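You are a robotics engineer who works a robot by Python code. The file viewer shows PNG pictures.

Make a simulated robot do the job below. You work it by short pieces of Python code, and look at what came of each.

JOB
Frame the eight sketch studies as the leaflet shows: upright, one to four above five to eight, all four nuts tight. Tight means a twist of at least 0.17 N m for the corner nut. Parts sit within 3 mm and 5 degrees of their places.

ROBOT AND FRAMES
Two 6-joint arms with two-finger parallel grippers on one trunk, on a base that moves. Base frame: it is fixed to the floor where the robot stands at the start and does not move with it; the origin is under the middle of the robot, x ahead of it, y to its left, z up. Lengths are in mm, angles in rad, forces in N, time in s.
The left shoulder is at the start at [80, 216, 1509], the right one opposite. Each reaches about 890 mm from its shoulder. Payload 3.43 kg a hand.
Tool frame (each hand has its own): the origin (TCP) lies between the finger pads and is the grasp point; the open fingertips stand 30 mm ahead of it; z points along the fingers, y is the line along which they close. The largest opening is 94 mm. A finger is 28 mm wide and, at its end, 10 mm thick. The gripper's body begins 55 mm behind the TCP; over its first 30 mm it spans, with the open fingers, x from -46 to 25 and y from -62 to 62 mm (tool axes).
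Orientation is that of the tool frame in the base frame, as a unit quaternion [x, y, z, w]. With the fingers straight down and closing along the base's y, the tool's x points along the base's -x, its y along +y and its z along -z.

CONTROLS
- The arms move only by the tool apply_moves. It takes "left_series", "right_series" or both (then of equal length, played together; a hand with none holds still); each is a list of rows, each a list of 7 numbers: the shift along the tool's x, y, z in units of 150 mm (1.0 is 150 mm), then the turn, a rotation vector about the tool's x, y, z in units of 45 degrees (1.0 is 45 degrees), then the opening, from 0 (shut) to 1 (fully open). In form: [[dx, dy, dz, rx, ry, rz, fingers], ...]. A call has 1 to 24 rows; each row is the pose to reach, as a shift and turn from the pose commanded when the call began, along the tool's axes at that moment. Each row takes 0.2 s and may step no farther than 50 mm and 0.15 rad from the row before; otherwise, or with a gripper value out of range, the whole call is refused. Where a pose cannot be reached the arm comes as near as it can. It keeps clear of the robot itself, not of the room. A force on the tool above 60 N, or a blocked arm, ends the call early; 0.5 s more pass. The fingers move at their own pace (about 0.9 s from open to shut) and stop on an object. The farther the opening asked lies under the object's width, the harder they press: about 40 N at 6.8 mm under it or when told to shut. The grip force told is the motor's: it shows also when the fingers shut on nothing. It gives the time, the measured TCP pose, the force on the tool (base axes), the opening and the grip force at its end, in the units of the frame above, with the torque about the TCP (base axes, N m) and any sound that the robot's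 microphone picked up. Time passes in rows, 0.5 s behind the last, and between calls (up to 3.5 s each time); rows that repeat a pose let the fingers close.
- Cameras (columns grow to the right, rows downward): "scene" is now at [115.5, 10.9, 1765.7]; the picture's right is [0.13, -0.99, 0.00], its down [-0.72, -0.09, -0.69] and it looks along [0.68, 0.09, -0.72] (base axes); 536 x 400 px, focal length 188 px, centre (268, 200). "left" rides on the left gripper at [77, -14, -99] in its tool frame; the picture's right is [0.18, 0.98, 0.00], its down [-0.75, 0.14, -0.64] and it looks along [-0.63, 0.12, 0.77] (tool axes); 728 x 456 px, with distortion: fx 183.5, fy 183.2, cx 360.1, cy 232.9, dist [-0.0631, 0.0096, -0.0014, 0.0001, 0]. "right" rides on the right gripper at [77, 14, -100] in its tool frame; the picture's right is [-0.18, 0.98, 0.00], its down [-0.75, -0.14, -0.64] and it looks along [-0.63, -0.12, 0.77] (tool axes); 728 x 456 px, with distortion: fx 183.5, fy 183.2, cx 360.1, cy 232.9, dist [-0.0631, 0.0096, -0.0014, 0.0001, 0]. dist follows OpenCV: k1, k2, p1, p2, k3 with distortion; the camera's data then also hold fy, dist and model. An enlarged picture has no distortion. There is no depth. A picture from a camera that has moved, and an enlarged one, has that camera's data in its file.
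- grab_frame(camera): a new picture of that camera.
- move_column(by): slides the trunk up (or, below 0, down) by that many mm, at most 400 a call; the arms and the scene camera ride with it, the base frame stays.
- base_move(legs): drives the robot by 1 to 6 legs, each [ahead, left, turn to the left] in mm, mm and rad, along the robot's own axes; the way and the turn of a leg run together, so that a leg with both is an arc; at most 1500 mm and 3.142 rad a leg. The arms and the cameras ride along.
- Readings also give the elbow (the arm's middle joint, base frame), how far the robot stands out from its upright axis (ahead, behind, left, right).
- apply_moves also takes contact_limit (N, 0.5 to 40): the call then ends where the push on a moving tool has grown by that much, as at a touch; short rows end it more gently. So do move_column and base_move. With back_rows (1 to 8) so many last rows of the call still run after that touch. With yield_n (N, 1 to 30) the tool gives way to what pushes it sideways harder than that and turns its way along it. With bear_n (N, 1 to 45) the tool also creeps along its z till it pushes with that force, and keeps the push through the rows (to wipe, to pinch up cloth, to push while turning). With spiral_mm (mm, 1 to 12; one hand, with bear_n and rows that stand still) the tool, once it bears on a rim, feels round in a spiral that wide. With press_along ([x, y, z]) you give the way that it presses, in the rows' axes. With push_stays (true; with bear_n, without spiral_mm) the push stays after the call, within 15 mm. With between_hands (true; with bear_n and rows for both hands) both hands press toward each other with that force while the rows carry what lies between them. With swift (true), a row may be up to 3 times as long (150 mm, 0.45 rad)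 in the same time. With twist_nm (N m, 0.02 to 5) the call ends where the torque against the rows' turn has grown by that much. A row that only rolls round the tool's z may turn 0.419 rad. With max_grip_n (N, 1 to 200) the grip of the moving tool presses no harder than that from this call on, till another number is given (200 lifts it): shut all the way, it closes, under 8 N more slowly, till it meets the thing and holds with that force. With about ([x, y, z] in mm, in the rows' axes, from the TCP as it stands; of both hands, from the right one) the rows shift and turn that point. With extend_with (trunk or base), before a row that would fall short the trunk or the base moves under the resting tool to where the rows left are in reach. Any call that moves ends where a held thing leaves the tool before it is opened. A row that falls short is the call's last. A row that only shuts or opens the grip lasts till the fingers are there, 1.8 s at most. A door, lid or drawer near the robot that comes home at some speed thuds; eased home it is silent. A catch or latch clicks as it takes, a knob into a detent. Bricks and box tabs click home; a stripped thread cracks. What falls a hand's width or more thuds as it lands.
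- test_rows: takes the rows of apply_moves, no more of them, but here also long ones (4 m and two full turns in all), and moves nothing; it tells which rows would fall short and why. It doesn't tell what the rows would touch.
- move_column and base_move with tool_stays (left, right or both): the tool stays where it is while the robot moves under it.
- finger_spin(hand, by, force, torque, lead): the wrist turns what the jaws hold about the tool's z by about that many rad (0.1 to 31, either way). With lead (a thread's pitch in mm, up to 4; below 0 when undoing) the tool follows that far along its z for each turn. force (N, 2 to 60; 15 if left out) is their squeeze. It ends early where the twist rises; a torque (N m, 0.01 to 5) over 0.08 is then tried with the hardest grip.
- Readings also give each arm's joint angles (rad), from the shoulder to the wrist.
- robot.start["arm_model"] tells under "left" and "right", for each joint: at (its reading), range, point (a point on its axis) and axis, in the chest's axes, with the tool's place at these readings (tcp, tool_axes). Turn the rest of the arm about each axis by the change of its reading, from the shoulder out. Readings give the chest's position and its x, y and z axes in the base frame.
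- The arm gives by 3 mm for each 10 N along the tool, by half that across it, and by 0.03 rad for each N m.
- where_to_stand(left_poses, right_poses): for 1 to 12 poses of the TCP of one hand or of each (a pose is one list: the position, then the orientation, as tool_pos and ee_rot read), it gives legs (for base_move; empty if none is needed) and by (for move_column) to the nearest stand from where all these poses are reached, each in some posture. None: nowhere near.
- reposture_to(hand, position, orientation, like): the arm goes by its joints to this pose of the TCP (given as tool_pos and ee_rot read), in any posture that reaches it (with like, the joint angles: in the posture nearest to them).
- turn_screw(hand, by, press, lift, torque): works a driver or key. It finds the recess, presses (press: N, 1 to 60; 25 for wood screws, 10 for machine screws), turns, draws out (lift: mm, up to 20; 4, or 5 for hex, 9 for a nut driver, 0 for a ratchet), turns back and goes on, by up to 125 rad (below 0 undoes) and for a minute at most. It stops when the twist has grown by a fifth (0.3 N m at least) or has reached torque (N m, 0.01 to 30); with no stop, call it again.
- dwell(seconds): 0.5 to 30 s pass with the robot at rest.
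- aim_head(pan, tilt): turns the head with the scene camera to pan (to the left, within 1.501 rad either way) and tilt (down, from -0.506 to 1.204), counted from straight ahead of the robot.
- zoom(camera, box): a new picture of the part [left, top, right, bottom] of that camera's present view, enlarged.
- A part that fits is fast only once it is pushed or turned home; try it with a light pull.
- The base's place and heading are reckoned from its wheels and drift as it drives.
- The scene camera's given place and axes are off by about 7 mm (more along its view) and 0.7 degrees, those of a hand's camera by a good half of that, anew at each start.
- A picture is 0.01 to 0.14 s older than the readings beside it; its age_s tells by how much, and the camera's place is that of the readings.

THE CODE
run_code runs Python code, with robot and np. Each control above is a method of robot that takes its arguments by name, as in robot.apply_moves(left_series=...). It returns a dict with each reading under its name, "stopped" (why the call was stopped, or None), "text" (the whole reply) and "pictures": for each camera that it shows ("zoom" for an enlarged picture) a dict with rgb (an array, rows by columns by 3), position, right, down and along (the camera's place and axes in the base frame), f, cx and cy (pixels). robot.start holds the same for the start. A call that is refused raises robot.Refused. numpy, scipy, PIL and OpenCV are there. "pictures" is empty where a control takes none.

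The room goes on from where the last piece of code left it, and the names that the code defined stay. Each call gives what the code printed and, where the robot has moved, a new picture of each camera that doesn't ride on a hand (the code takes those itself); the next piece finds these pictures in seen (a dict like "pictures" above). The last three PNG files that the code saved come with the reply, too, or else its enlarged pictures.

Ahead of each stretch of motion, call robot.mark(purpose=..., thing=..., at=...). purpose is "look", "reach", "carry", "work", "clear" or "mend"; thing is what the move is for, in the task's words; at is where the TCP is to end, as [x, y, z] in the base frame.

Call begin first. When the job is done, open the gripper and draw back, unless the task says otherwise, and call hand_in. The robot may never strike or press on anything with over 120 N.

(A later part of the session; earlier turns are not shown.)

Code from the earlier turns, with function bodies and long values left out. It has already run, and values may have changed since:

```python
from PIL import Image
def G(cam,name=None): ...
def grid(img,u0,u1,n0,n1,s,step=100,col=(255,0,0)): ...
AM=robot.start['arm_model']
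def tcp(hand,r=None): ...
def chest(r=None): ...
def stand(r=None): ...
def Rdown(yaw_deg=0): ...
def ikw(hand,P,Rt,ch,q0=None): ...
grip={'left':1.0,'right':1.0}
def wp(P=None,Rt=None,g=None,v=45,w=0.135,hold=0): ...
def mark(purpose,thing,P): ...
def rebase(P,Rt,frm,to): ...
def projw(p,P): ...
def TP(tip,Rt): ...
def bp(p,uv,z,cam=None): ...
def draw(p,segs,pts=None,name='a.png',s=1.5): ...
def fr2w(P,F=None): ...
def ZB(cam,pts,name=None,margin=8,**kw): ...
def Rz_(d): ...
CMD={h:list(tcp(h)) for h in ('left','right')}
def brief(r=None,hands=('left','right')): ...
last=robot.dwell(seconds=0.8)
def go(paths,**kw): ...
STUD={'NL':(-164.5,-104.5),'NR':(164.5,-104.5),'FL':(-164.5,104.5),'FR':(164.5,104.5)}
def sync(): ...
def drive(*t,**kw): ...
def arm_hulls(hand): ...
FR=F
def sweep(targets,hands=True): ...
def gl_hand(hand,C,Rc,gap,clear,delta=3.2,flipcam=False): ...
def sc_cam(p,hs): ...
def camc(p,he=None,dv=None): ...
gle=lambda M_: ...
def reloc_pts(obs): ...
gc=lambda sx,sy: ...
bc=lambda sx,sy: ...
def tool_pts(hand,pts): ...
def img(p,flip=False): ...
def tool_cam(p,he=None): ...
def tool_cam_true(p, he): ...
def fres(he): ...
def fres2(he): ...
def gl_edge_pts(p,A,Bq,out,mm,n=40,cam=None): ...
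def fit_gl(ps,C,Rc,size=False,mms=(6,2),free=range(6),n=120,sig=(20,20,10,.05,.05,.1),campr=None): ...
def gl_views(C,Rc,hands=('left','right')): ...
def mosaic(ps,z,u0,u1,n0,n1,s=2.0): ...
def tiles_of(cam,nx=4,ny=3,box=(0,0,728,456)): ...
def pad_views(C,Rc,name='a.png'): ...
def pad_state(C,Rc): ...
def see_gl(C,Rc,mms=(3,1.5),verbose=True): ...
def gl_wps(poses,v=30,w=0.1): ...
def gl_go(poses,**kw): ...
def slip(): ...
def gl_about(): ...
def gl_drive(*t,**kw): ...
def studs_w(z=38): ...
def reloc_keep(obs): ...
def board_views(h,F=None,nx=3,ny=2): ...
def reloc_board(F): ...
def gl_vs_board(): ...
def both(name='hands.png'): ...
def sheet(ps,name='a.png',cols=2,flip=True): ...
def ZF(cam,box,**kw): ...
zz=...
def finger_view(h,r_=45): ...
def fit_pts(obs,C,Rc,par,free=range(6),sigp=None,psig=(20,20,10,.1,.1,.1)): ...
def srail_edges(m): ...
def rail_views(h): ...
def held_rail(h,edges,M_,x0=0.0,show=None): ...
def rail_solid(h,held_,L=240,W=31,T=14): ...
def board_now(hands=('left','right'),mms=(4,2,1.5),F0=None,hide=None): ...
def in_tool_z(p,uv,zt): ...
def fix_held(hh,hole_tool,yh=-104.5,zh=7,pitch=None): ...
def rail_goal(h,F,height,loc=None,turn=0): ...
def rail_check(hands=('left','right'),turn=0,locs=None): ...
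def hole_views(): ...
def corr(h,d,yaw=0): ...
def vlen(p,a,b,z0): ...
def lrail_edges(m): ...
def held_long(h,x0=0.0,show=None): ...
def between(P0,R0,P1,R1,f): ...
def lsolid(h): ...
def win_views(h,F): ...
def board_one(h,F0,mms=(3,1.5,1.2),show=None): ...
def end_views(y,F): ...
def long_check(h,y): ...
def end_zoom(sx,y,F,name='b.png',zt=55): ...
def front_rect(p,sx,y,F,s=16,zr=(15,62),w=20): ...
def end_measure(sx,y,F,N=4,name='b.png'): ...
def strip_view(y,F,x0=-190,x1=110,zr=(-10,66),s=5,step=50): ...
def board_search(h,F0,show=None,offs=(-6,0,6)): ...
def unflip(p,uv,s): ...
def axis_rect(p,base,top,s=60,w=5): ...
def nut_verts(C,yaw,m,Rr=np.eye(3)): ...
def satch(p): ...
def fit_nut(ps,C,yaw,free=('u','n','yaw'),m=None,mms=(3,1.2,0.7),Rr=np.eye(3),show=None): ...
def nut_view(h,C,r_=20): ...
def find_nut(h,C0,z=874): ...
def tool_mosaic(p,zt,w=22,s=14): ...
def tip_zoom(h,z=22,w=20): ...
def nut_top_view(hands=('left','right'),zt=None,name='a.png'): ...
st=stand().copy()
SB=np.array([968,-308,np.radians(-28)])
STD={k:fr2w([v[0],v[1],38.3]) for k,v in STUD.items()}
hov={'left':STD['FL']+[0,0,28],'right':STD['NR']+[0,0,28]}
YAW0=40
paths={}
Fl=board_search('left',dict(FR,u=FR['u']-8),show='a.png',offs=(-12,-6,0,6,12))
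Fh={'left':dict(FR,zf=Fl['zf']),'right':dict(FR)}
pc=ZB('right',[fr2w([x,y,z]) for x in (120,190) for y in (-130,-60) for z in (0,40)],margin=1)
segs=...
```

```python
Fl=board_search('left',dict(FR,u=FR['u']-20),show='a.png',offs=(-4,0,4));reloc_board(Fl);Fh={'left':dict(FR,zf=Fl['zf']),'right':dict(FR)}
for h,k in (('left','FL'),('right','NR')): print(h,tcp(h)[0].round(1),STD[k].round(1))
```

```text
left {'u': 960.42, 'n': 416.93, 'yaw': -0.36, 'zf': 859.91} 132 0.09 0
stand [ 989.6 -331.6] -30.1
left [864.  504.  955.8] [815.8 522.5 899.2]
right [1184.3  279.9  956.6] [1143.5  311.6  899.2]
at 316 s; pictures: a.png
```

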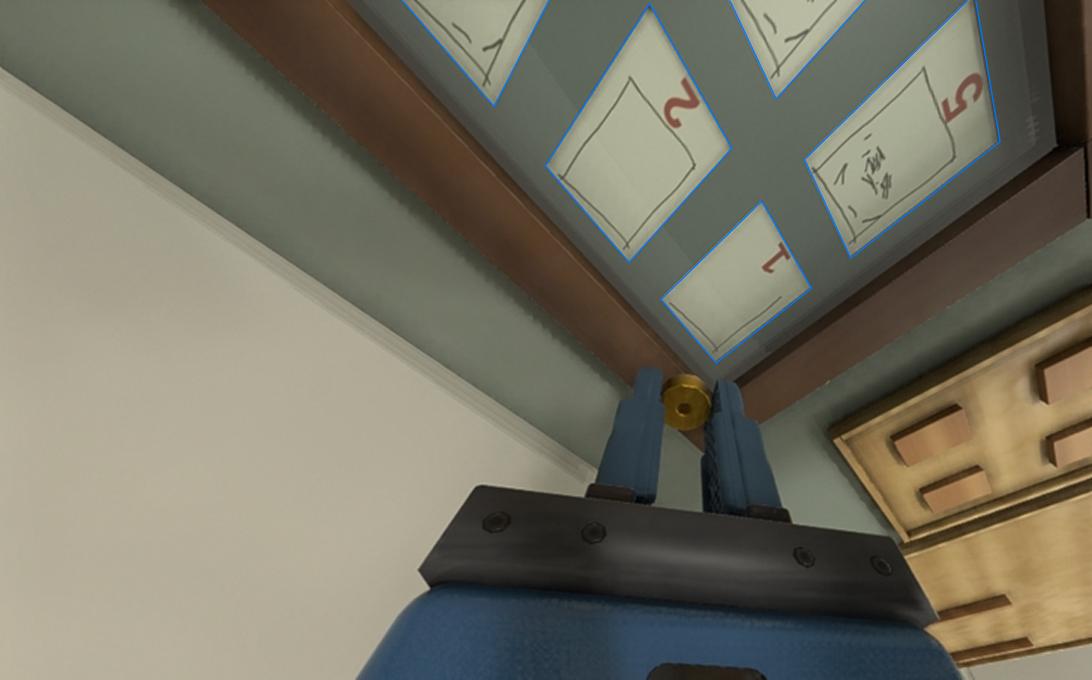

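```python
mark('carry','nuts',TP(hov['left'],Rdown(0)));drive((968,-305,-28))
Fl=board_search('left',FR,offs=(-4,0,4));reloc_board(Fl);Fh={'left':dict(FR,zf=Fl['zf']),'right':dict(FR)}
for h,k in (('left','FL'),('right','NR')):
    print(h,tcp(h)[0].round(1),STD[k].round(1))
    for dz in (36,22):
        q,e,_=ikw(h,STD[k]+[0,0,dz],Rdown(YAW0),chest());print('  ',q.round(2),round(e,2))
def corner_segs(k,F):
    sx,sy=np.sign(STUD[k]);L=[([sx*110,sy*119.5,29.4],[sx*179.5,sy*119.5,29.4]),([sx*179.5,sy*119.5,29.4],[sx*179.5,sy*50,29.4]),([sx*164.5,sy*104.5,29.4],[sx*164.5,sy*104.5,38.6]),
       ([sx*110,sy*89.5,29.4],[sx*149.5,sy*89.5,29.4]),([sx*149.5,sy*89.5,29.4],[sx*149.5,sy*50,29.4])]
    return [(fr2w(a,F),fr2w(b,F)) for a,b in L]
def corner_view(h,k,name,F=None,s=1.5,r_=32):
    F=F or Fh[h];c=np.array(STUD[k]);p=ZB(h,[fr2w([c[0]+x,c[1]+y,z],F) for x in (-r_,r_) for y in (-r_,r_) for z in (20,45)],margin=1);draw(p,corner_segs(k,F),name=name,s=s);return p
pcl=corner_view('left','FL','a.png');pcr=corner_view('right','NR','b.png')
```

```text
left P [809.5 527.2 954.2] z [-0.002 -0.002 -1.   ] x [ 0.643 -0.766 -0.   ] F [-0.7  0.4 -0.3] T [ 0.01 -0.   -0.04] gap 23.0 grip 40.4
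right P [1139.3  317.9  955.1] z [ 0.009 -0.004 -1.   ] x [ 0.641 -0.767  0.009] F [-0.8 -0.6 -0.6] T [-0.03 -0.05 -0.03] gap 23.4 grip 39.9
  t 317.3 stand [ 964.257 -306.733   -0.481] chest z 1256.5 ['stops so far: 1'] 
left {'u': 979.99, 'n': 415.54, 'yaw': -0.28, 'zf': 860.86} 22 0.04 0
stand [ 963.4 -305.2] -27.62
left [809.2 528.9 954.2] [815.8 522.5 899.2]
   [ 0.48  1.06  0.    0.71 -0.   -1.78  0.71] 0.0
   [ 0.48  1.06  0.    0.68 -0.   -1.74  0.71] 0.02
right [1138.9  319.3  955.1] [1143.5  311.6  899.2]
   [-0.56  1.02  0.    0.79  0.   -1.81 -0.62] 0.0
   [-0.56  1.02  0.    0.77  0.   -1.78 -0.62] 0.01
at 317 s; pictures: scene, a.png, b.png
```

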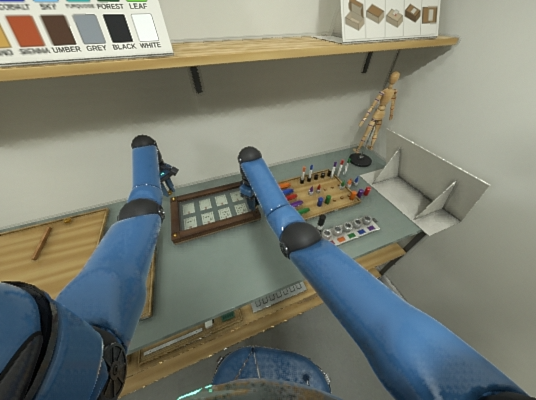

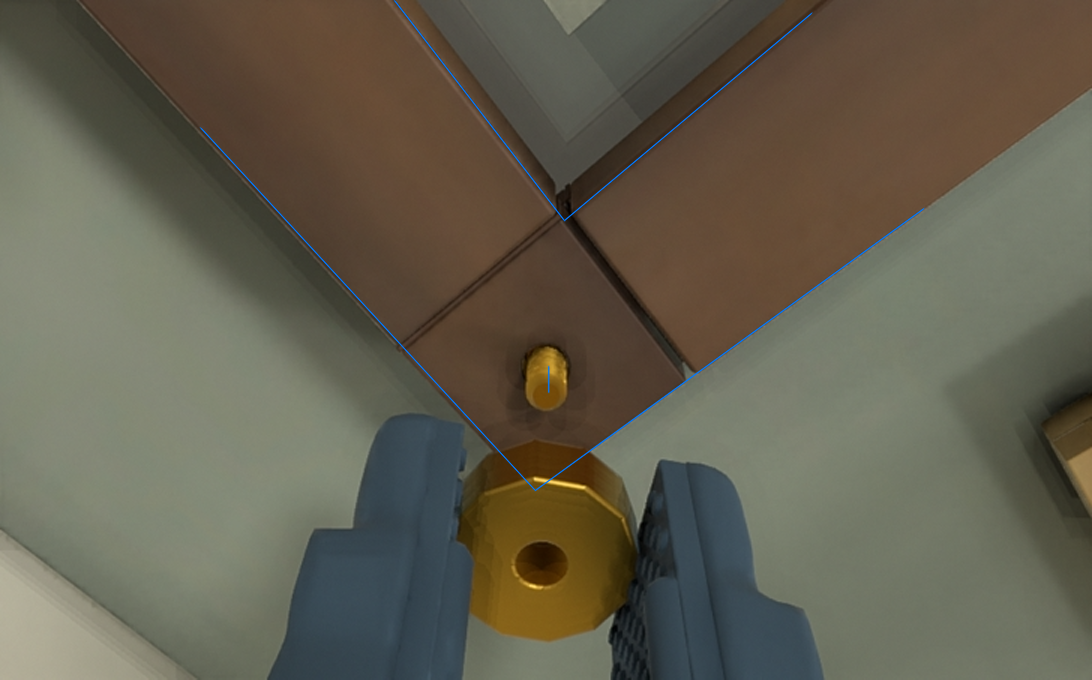

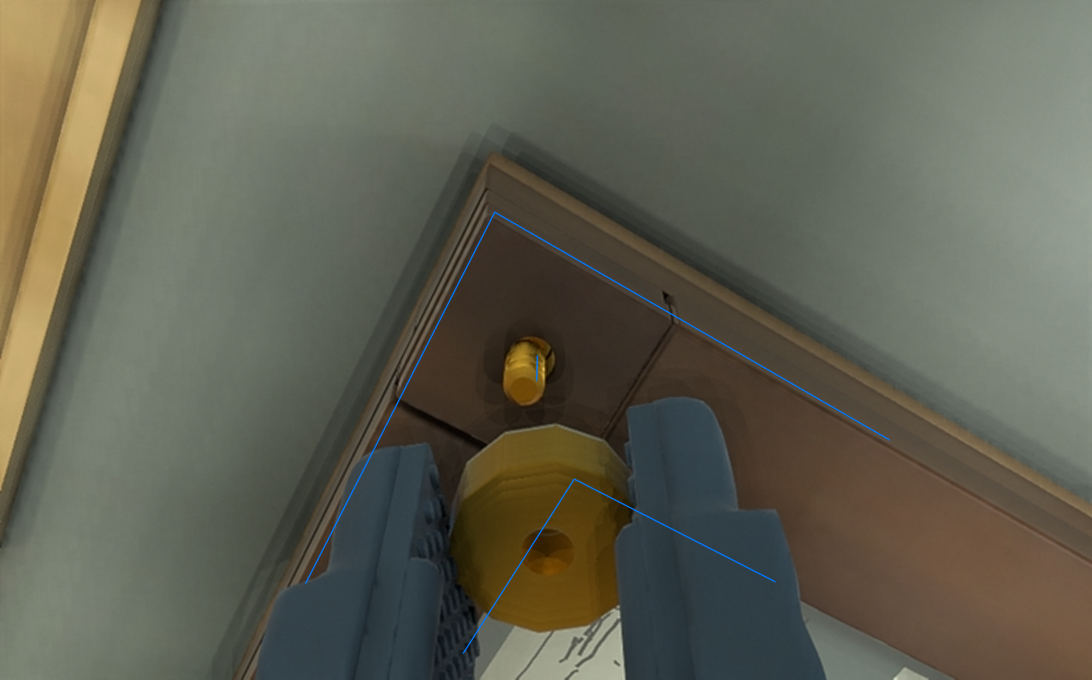

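```python
ZT=FR['zf']+38.8
def up_(uv,s): return (np.array(uv)+.5)/s-.5
SP_={'left':bp(pcl,up_((546,397),1.5),ZT),'right':bp(pcr,up_((524,389),1.5),ZT)};print(SP_)
NH={'left':np.array([0.4,0.05,32.7]),'right':np.array([-0.1,-0.1,33.0])}
def nut_goal(h,dz,yaw=YAW0): Rt=Rdown(yaw);return SP_[h]+[0,0,dz]-Rt@NH[h],Rt
paths={h:[wp(nut_goal(h,8)[0],Rdown(YAW0),v=10),wp(*nut_goal(h,2.5),v=5)] for h in SP_}
mark('carry','nuts',paths['left'][-1]['P']);go(paths,settle=2)
def nut_err(h):
    ps=[tip_zoom(h) for i in range(1)];P,Rt=ps[0]['tool'];d=P+Rt@NH[h]-SP_[h];print(h,'nut underside minus stud tip',d.round(2));return d
dd={h:nut_err(h) for h in SP_}
pcl2=corner_view('left','FL','a.png');pcr2=corner_view('right','NR','b.png')
def cmp_top(p0,p1,k,z=29.4,w=45,s=7):
    c=STD[k];return np.hstack([grid(mosaic([p],FR['zf']+z,c[0]-w,c[0]+w,c[1]-w,c[1]+w,s),c[0]-w,c[0]+w,c[1]-w,c[1]+w,s,step=10) for p in (p0,p1)])
Image.fromarray(np.vstack([cmp_top(pcl,pcl2,'FL'),cmp_top(pcr,pcr2,'NR')])).save('c.png')
```

```text
{'left': array([815.453, 523.154, 899.657]), 'right': array([1144.496,  313.522,  899.657])}
left P [817.  522.2 937.3] z [-0.004  0.001 -1.   ] x [ 0.642 -0.767 -0.003] F [-0.2  0.1 -0.4] T [-0.02 -0.05  0.03] gap 23.0 grip 39.7
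right P [1144.7  309.3  936.6] z [-0.    -0.002 -1.   ] x [ 0.642 -0.767  0.001] F [ 0.2 -0.  -0.4] T [-0.01  0.03  0.03] gap 23.4 grip 39.9
  t 319.6 stand [ 965.559 -306.016   -0.484] chest z 1256.9 ['stops so far: 1'] 
  resid left [ 1.8 -1.3  2.4] [ 0.001  0.004 -0.001] 7 rows
  resid right [ 0.2 -4.   1.4] [-0.002  0.    -0.001] 7 rows
left nut underside minus stud tip [ 1.7  -1.27  5.07]
right nut underside minus stud tip [-0.24 -3.83  4.54]
at 320 s; pictures: scene, a.png, b.png, c.png
```

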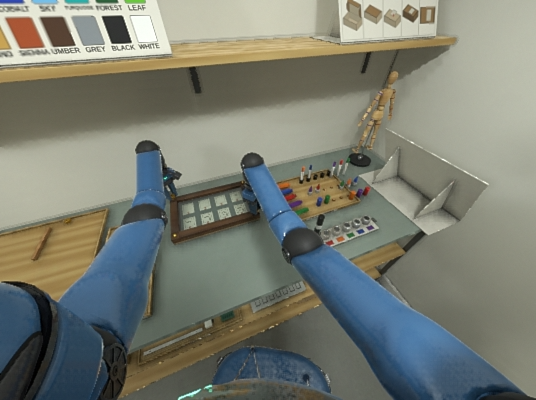

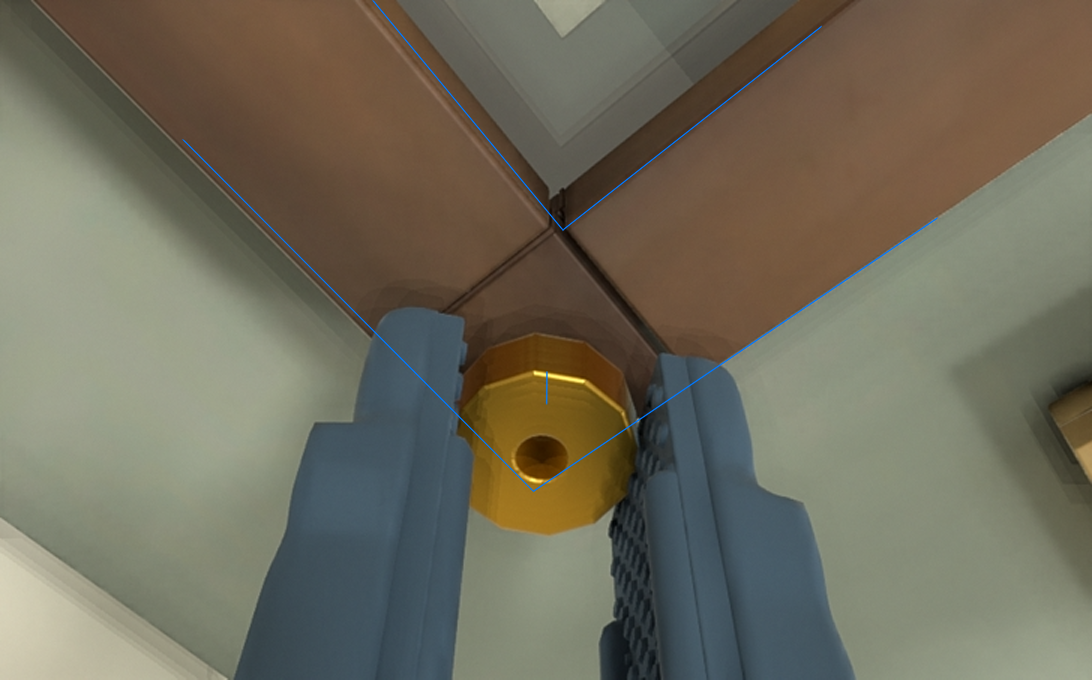

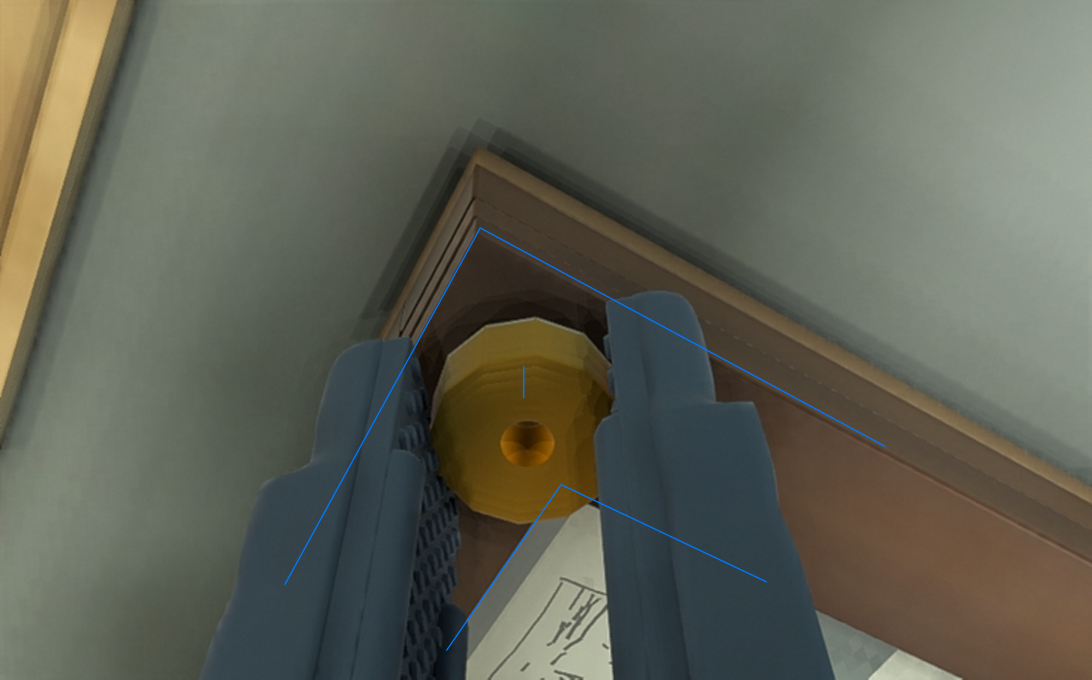

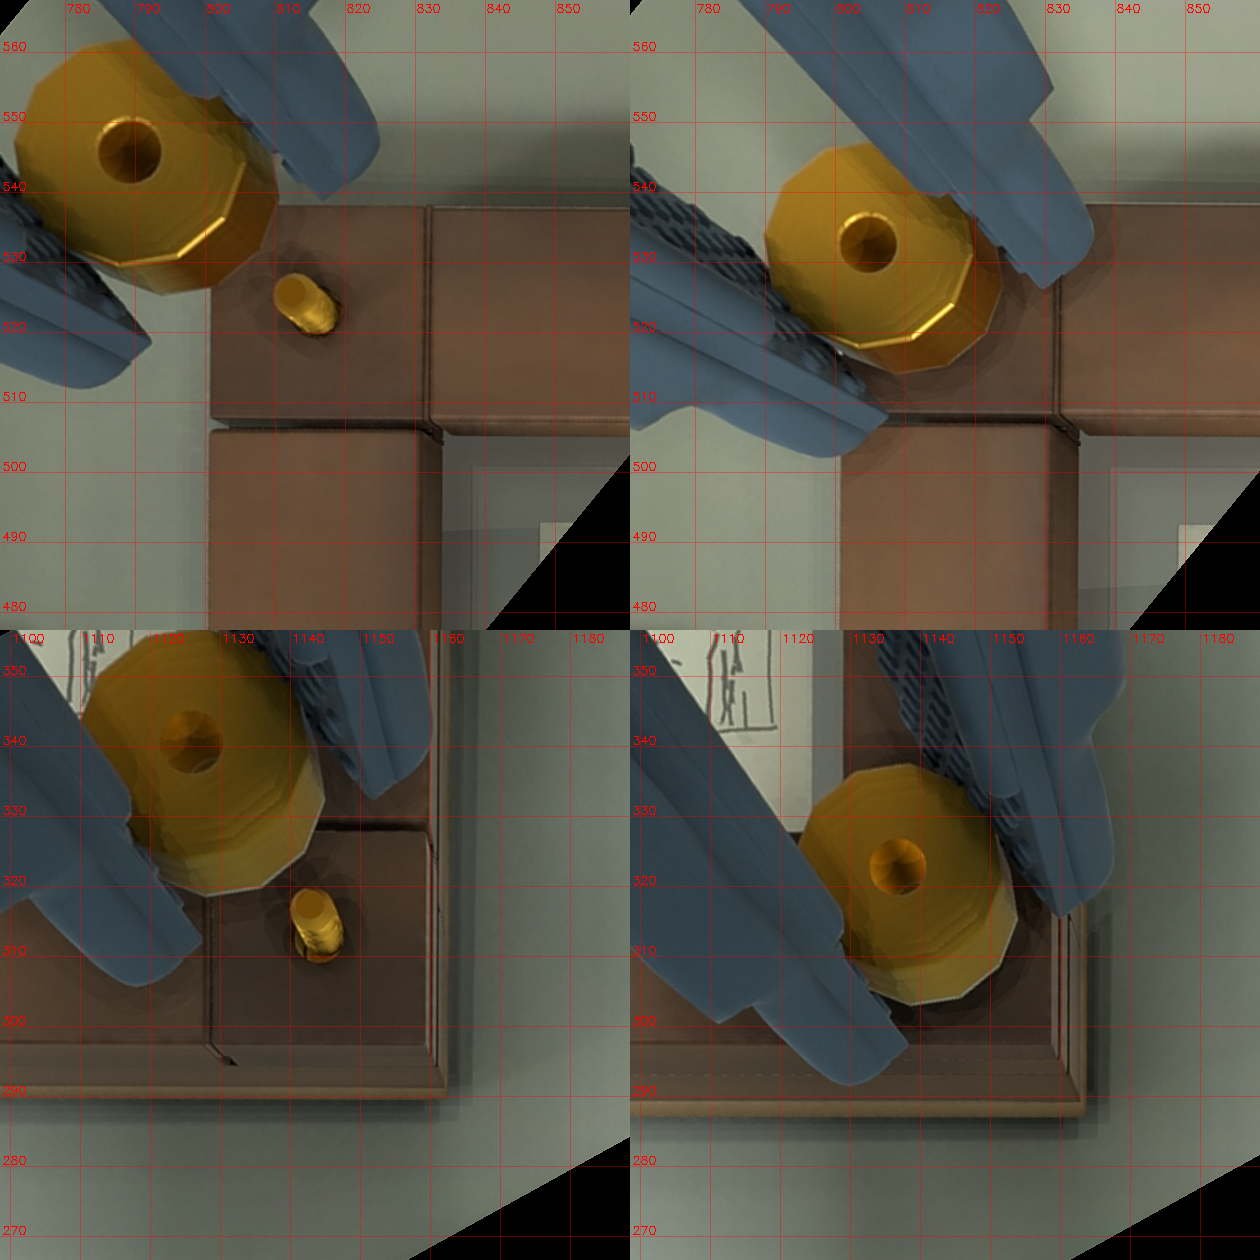

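```python
SP_['left']+=[0,0.5,0];SP_['right']+=[-0.7,0.1,0]
go({'left':[wp(CMD['left'][0]+[-1.7,1.8,-2.8],None,v=2.5)],'right':[wp(CMD['right'][0]+[-0.45,3.9,-2.3],None,v=2.5)]},blend=1.0,settle=1)
dd={h:nut_err(h) for h in SP_}
pcl3=corner_view('left','FL','a.png');pcr3=corner_view('right','NR','b.png')
Image.fromarray(np.vstack([cmp_top(pcl2,pcl3,'FL'),cmp_top(pcr2,pcr3,'NR')])).save('c.png')
import os
for f_ in ('a.png','b.png'): os.remove(f_)
```

```text
left P [814.4 523.8 934.1] z [-0.004  0.001 -1.   ] x [ 0.642 -0.767 -0.003] F [ 0.3  0.9 -0.1] T [0.   0.01 0.04] gap 23.0 grip 39.8
right P [1142.3  314.1  935.6] z [-0.002  0.    -1.   ] x [ 0.642 -0.767 -0.002] F [ 0.8  0.1 -0.3] T [-0.02 -0.02 -0.03] gap 23.4 grip 40.0
  t 320.5 stand [ 965.559 -306.016   -0.484] chest z 1256.9 ['stops so far: 1'] 
  resid left [ 0.2 -1.1  1.2] [ 0.     0.003 -0.001] 4 rows
  resid right [-1.7 -1.7  2.2] [ 0.001  0.002 -0.001] 4 rows
left nut underside minus stud tip [0.07 0.36 2.  ]
right nut underside minus stud tip [-0.74  0.18  2.09]
at 321 s; pictures: scene, c.png
```

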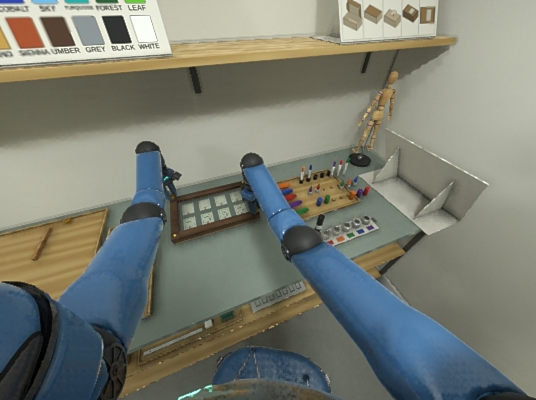

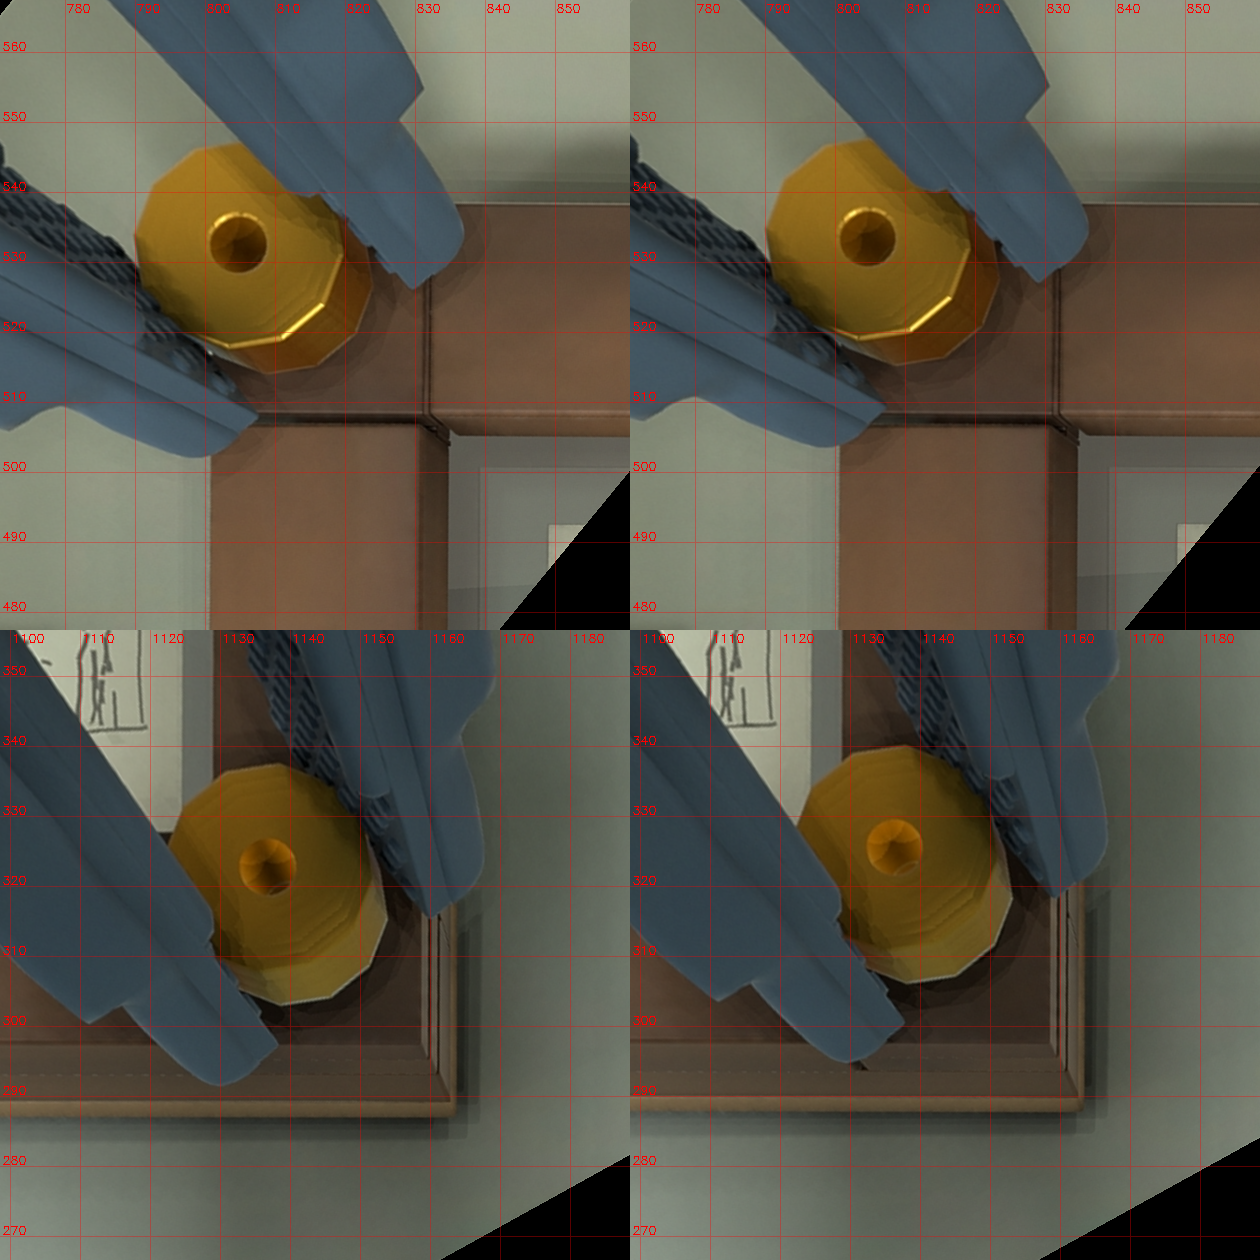

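```python
c_=corr('right',(0.5,-0.1))
go({'right':[wp(c_[0]+[0,0,-0.5],c_[1],v=0.8),wp(c_[0]+[0,0,-10.5],None,v=1.0)]},blend=1.0,contact_limit=3)
d=nut_err('right');print(last['text'][-300:])
def side_view(k,name='b.png',cam='scene'):
    c=np.array(STUD[k]);p=ZB(cam,[fr2w([c[0]+x,c[1]+y,z]) for x in (-26,26) for y in (-26,26) for z in (25,60)],margin=0)
    Image.fromarray(np.asarray(p['rgb']).astype(np.uint8)).resize((int(p['rgb'].shape[1]*1.5),int(p['rgb'].shape[0]*1.5)),Image.BICUBIC).save(name);return p
side_view('NR');pn=nut_top_view(('right',),zt={'right':22.2})
```

```text
right P [1143.6  314.   927.9] z [-0.002  0.    -1.   ] x [ 0.642 -0.767 -0.002] F [ 0.  -0.8 -0.7] T [0.05 0.04 0.  ] gap 23.4 grip 39.9
  t 322.8 stand [ 965.559 -306.016   -0.484] chest z 1256.9 ['stops so far: 1', "stopped in row 9 (right hand): the force on the tool changed by as much as was asked; the commanded pose now lies on the row's line, as far along as the tool got"] 
  resid right [-0.4 -1.1  0. ] [ 0.001  0.001 -0.   ] 12 rows
right nut underside minus stud tip [-1.08  0.5  -4.91]
]
chest axes: [[0.8485, 0.5292, -0.0004], [-0.5292, 0.8485, -0.0002], [0.0002, 0.0004, 1.0]]
head pan, tilt: [0.127, 0.81]
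stops so far: 1
stopped in row 9 (right hand): the force on the tool changed by as much as was asked; the commanded pose now lies on the row's line, as far along as the tool got
{'right': 22.2}
at 323 s; pictures: scene, b.png, a.png
```

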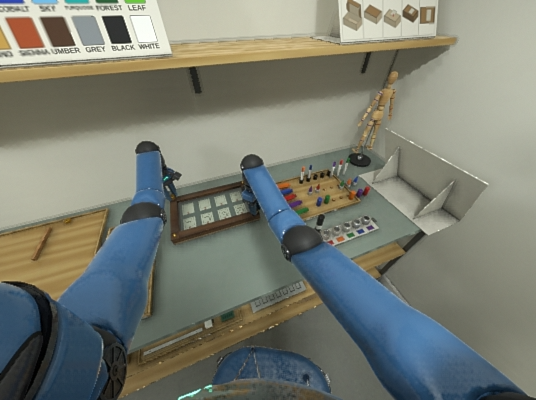

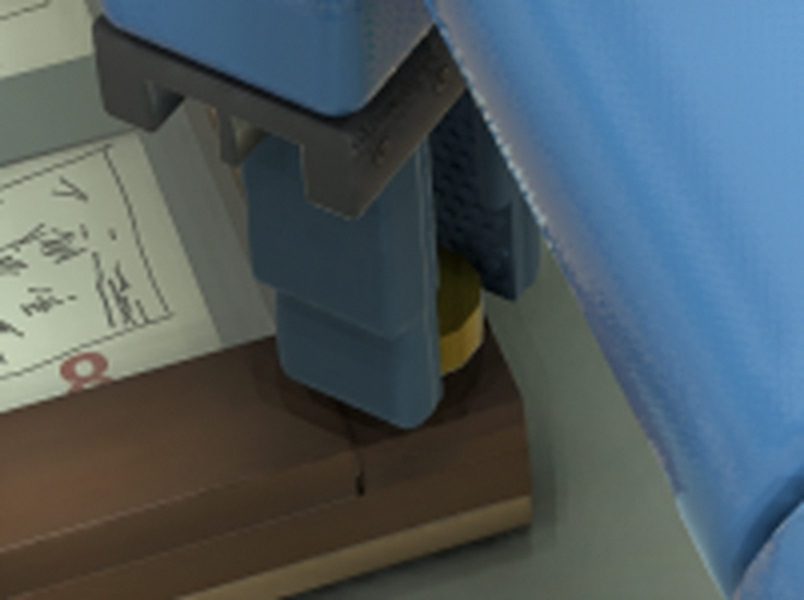

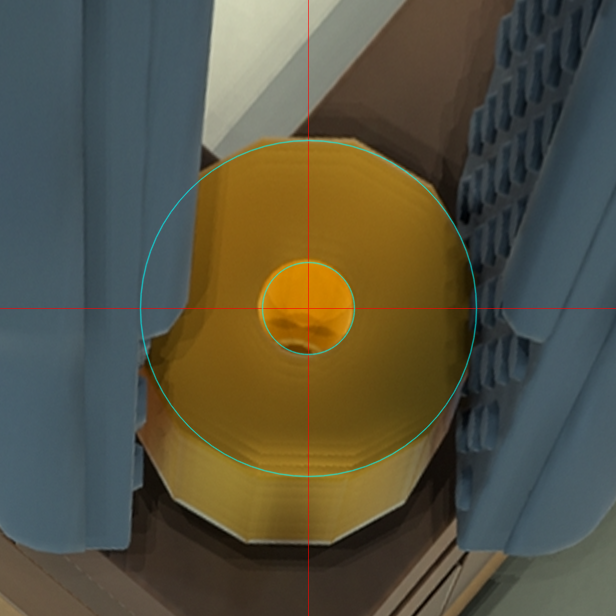

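```python
c_=corr('left',(0.0,-0.3))
go({'left':[wp(c_[0]+[0,0,-4.5],c_[1],v=1.5),wp(c_[0]+[0,0,-9],None,v=1.0)]},blend=1.0,contact_limit=3)
d=nut_err('left')
z0=tcp('right')[0][2]
mark('work','near right nut',tcp('right')[0]+[0,0,-4])
last=robot.finger_spin(hand='right',by=31,force=15,torque=0.24,lead=1.0)
print(last['text']);brief();print('went down',z0-tcp('right')[0][2])
```

```text
left P [815.1 523.8 929. ] z [-0.004  0.001 -1.   ] x [ 0.642 -0.767 -0.003] F [ 0.2 -0.7  0.5] T [-0.01 -0.03  0.01] gap 23.0 grip 39.9
  t 324.5 stand [ 965.559 -306.016   -0.484] chest z 1256.9 ['stops so far: 1', "stopped in row 6 (left hand): the force on the tool changed by as much as was asked; the commanded pose now lies on the row's line, as far along as the tool got"] 
  resid left [ 0.9 -0.3  0. ] [ 0.     0.002 -0.   ] 9 rows
left nut underside minus stud tip [ 0.37  0.21 -3.33]
time: 386.7
left_tool_pos: [1369.2, 228.2, 929.0]
left_ee_rot: [0.765, -0.644, -0.002, 0.0]
left_wrist_force: [0.1, -0.3, -0.9]
left_mean force: [-0.42, -0.31, -0.23]
left_ft_torque: [0.01, -0.01, 0.0]
left_finger_gap: 23.0
left_grip_force: 40.1
left_joint angles: [0.482, 1.079, 0.0, 0.66, -0.005, -1.737, 0.702]
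left_elbow: [1206.2, -46.0, 1118.8]
right_tool_pos: [1547.6, -117.9, 927.3]
right_ee_rot: [0.648, 0.761, 0.004, -0.002]
right_wrist_force: [0.5, -0.1, 0.2]
right_mean force: [0.43, 0.05, 0.27]
right_ft_torque: [-0.03, -0.02, 0.0]
right_finger_gap: 37.6
right_grip_force: 0.0
right_joint angles: [-0.564, 1.033, 0.0, 0.742, 0.003, -1.768, 2.532]
right_elbow: [1409.6, -404.5, 1104.0]
trunk travel left (down, up): [-589.0, 251.0]
robot x, y, heading: [1082.8, -565.1, 0.561]
stands out: [715.0, 375.0, 572.0, 351.0]
chest position: [1083.5, -563.4, 1256.9]
chest axes: [[0.8485, 0.5293, -0.0003], [-0.5293, 0.8485, -0.0002], [0.0001, 0.0003, 1.0]]
head pan, tilt: [0.127, 0.81]
stops so far: 1
fingers rolled: 18.85
strokes: 7
left P [815.2 523.9 929. ] z [-0.004  0.001 -1.   ] x [ 0.642 -0.767 -0.003] F [-0.2 -0.5 -0.2] T [ 0.01 -0.    0.  ] gap 23.0 grip 40.1
right P [1143.2  314.   927.3] z [-0.003  0.009 -1.   ] x [-0.633  0.774  0.008] F [0.3 0.3 0.3] T [-0.02 -0.03  0.  ] gap 37.6 grip 0.0
  t 386.7 stand [ 965.559 -306.016   -0.484] chest z 1256.9 ['stops so far: 1', 'fingers rolled: 18.85', 'strokes: 7'] 
went down 0.6000000000000227
at 387 s; pictures: scene, 2078_zoom.png
```

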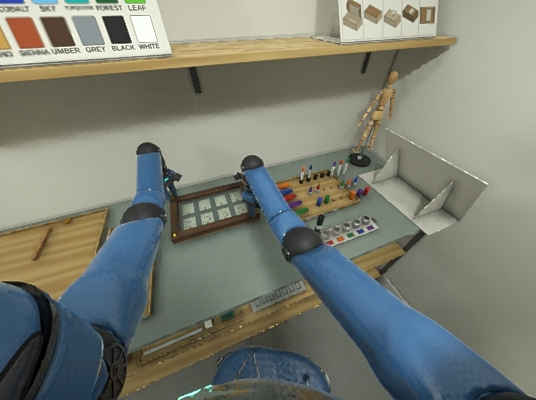

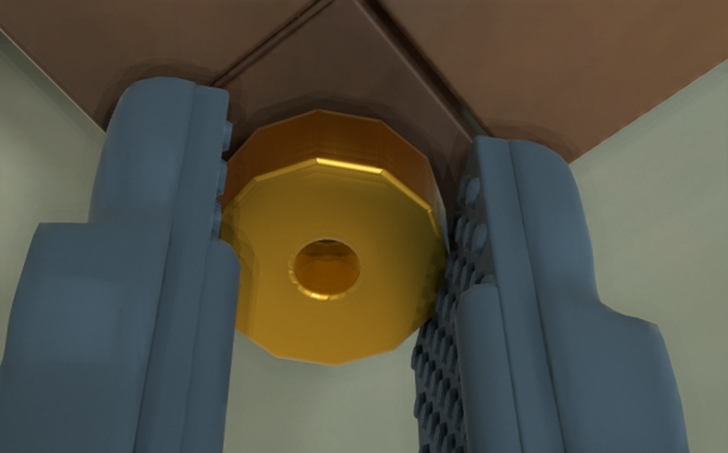

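```python
sync();grip['right']=last['right_finger_gap']/94
print({k:v for k,v in last.items() if k in ('stopped','fingers rolled','strokes')})
pq=tip_zoom('right',z=24,w=22);Image.fromarray(np.asarray(pq['rgb']).astype(np.uint8)[::-1,::-1]).save('c.png')
side_view('NR');pn=nut_top_view(('right',),zt={'right':22.2})
```

```text
{'stopped': None, 'fingers rolled': 18.85, 'strokes': 7}
{'right': 22.2}
at 387 s; pictures: c.png, b.png, a.png
```

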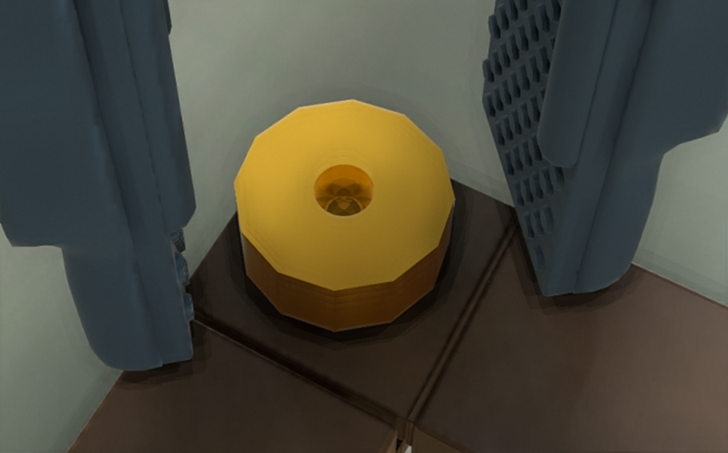

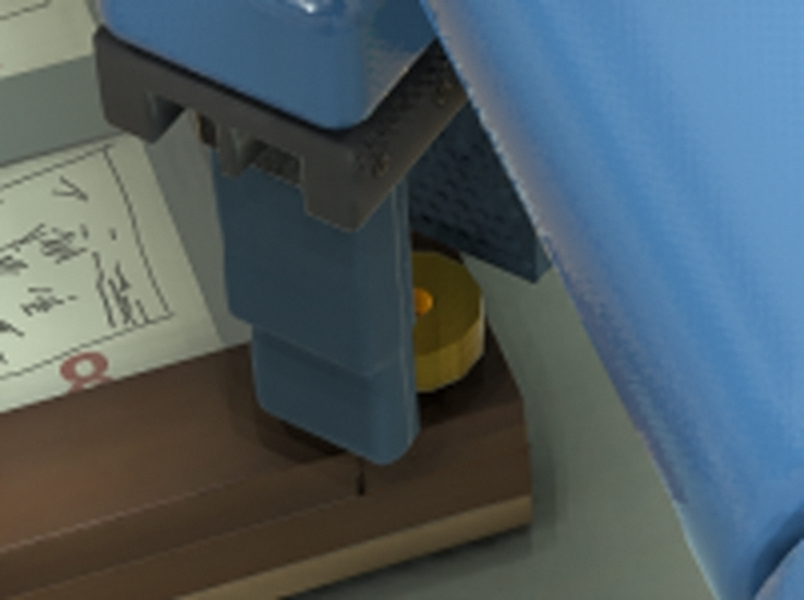

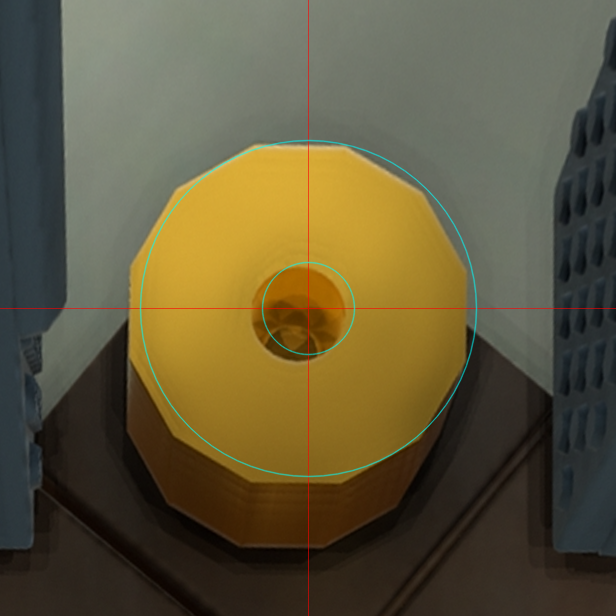

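```python
def line_x(a,b,c,d):
    a,b,c,d=[np.array(v,float) for v in (a,b,c,d)];t=np.linalg.solve(np.c_[b-a,c-d],c-a);return a+t[0]*(b-a)
outer=line_x((68,452),(237,208),(728,308),(455,181));inner=np.array([402,424.])
for zr in (33,34,35,36,37,38):
    A_=in_tool_z(pq,unflip(pq,outer,1),zr);B_=in_tool_z(pq,unflip(pq,inner,1),zr);mid=(A_+B_)/2
    print('rail top at',zr,'diag',np.linalg.norm(A_-B_).round(2),'mid',mid[:2].round(2))
for zt in (21,22,23,24,25): print('nut top at',zt,in_tool_z(pq,unflip(pq,(344,190),1),zt)[:2].round(2),'width',np.linalg.norm(in_tool_z(pq,unflip(pq,(234,188),1),zt)-in_tool_z(pq,unflip(pq,(455,200),1),zt)).round(2))
print(pq['tool'][0],pq['tool'][0][2]-FR['zf']-29.4)
```

```text
rail top at 33 diag 42.41 mid [2.72 0.51]
rail top at 34 diag 42.71 mid [2.18 0.41]
rail top at 35 diag 43.02 mid [1.64 0.3 ]
rail top at 36 diag 43.32 mid [1.1 0.2]
rail top at 37 diag 43.63 mid [0.56 0.09]
rail top at 38 diag 43.93 mid [ 0.02 -0.01]
nut top at 21 [1.24 0.78] width 24.52
nut top at 22 [0.63 0.67] width 24.72
nut top at 23 [0.03 0.56] width 24.91
nut top at 24 [-0.57  0.44] width 25.1
nut top at 25 [-1.17  0.33] width 25.29
[1143.61   313.875  927.154] 36.89702717243572
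at 387 s; pictures: none, as the robot has not moved
```

```python
sv0=side_view('NR');z0=tcp('right')[0][2];t0_=last['time']
last=robot.finger_spin(hand='right',by=31,force=15,torque=0.24,lead=1.0)
print([l for l in last['text'].split('\n')][-6:]);brief();print('went down',z0-tcp('right')[0][2],'time',last['time']-t0_,last['right_joint angles'])
sync();grip['right']=last['right_finger_gap']/94
sv1=side_view('NR');pq=tip_zoom('right',z=24,w=22);Image.fromarray(np.asarray(pq['rgb']).astype(np.uint8)[::-1,::-1]).save('c.png')
```

```text
['chest axes: [[0.8485, 0.5293, -0.0003], [-0.5293, 0.8485, -0.0002], [0.0002, 0.0003, 1.0]]', 'head pan, tilt: [0.127, 0.81]', 'stops so far: 1', 'fingers rolled: 7.086', 'strokes: 5', 'stopped: the twist at the wrist rose to the torque asked for']
left P [815.2 524.  929. ] z [-0.004  0.001 -1.   ] x [ 0.642 -0.767 -0.003] F [-0.1 -0.2 -0.2] T [ 0.03  0.01 -0.03] gap 23.0 grip 40.3
right P [1144.   314.9  925.3] z [-0.011  0.006 -1.   ] x [-0.318 -0.948 -0.002] F [-0.2 -0.6  0.5] T [ 0.04  0.01 -0.01] gap 37.4 grip 0.2
  t 436.1 stand [ 965.559 -306.016   -0.484] chest z 1257.0 ['stops so far: 1', 'fingers rolled: 7.086', 'strokes: 5', 'stopped: the twist at the wrist rose to the torque asked for'] the twist at the wrist rose to the torque asked for
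went down 2.0 time 49.400000000000034 [-0.562, 1.037, 0.0, 0.731, 0.01, -1.761, 0.398]
at 436 s; pictures: scene, b.png, c.png
```

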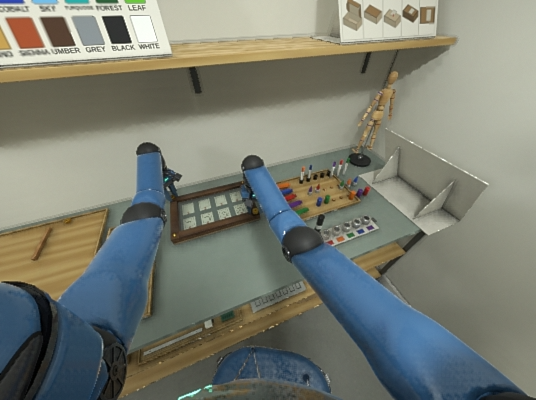

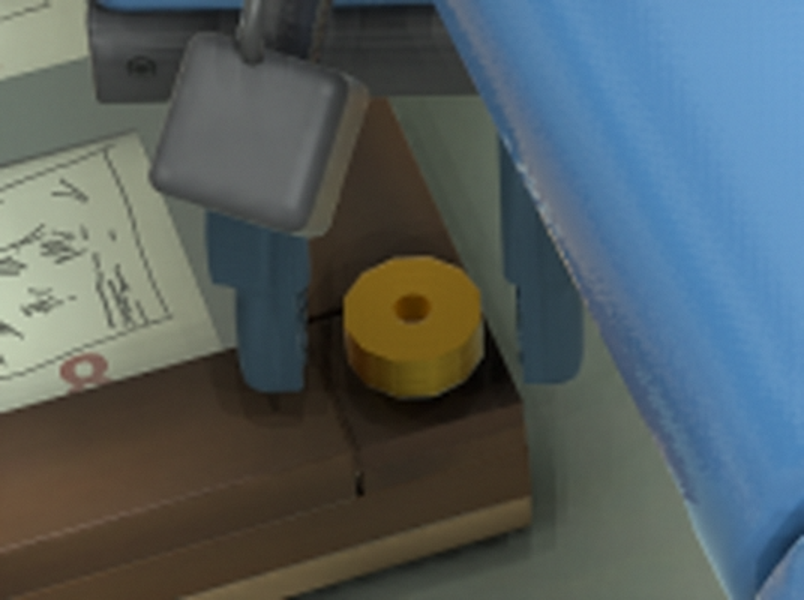

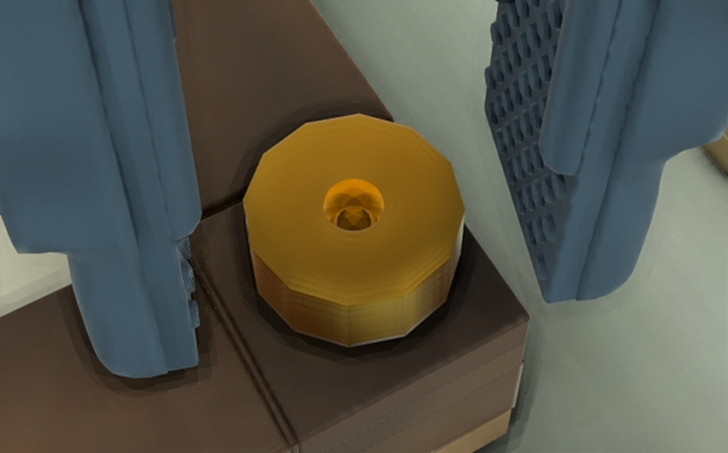

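```python
zr=FR['zf']+29.4
for p,corner,top,nm in ((sv1,up_((523,402),1.5),up_((412,308),1.5),'scene'),(pq,unflip(pq,(529,317),1),unflip(pq,(353,205),1),'hand')):
    S_=bp(p,corner,zr)+Rz_(FR['yaw'])@[-15,15,0];zs=np.linspace(5,20,151);d=[np.linalg.norm(bp(p,top,zr+z)[:2]-S_[:2]) for z in zs];print(nm,'nut top above rail',zs[np.argmin(d)].round(1),round(min(d),2))
print('nut side height',vlen(pq,unflip(pq,(347,346),1),unflip(pq,(347,305),1),zr))
```

```text
scene nut top above rail 15.6 0.12
hand nut top above rail 15.5 0.27
nut side height (np.float64(10.0), np.float64(0.16))
at 436 s; pictures: none, as the robot has not moved
```

```python
print('corner height',vlen(sv1,up_((529,526),1.5),up_((523,402),1.5),850.5) , 'long', [ (z,(np.linalg.norm(bp(sv1,up_((523,402),1.5),850.5+z)[:2]-bp(sv1,up_((529,526),1.5),850.5)[:2])).round(2)) for z in (30,33,36,39,42)])
ims=[]
for p in (sv0,sv1):
    ims.append(axis_rect(p,bp(sv1,up_((523,402),1.5),zr)+[-15,15,0]-[0,0,28],58,s=10,w=24))
Image.fromarray(np.clip(np.hstack([grid(x,-24,24,-30,32,10,step=5) for x in ims])*1.4,0,255).astype(np.uint8)).save('a.png')
g_=G('left');uv=projw(g_,np.array([[101,221,868],[365,582,868],STD['NR']]));print(uv)
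pz=[ZB('left',[np.array(c)+[a,b,d] for a in (-30,30) for b in (-30,30) for d in (-12,12)],margin=0) for c in ([125,221,866],)]
Image.fromarray(np.asarray(pz[0]['rgb']).astype(np.uint8)[::-1,::-1]).save('b.png')
Image.fromarray(np.asarray(zz[5]['rgb']).astype(np.uint8)[::-1,::-1][200:,:420]).resize((1260,759),Image.BICUBIC).save('c.png')
```

```text
corner height (np.float64(25.0), np.float64(9.16)) long [(30, np.float64(5.08)), (33, np.float64(2.62)), (36, np.float64(0.17)), (39, np.float64(2.28)), (42, np.float64(4.74))]
[[ 6.388e+02  3.248e+02]
 [ 4.614e+02  3.370e+02]
 [-8.374e+26 -6.042e+27]]
at 436 s; pictures: a.png, b.png, c.png
```

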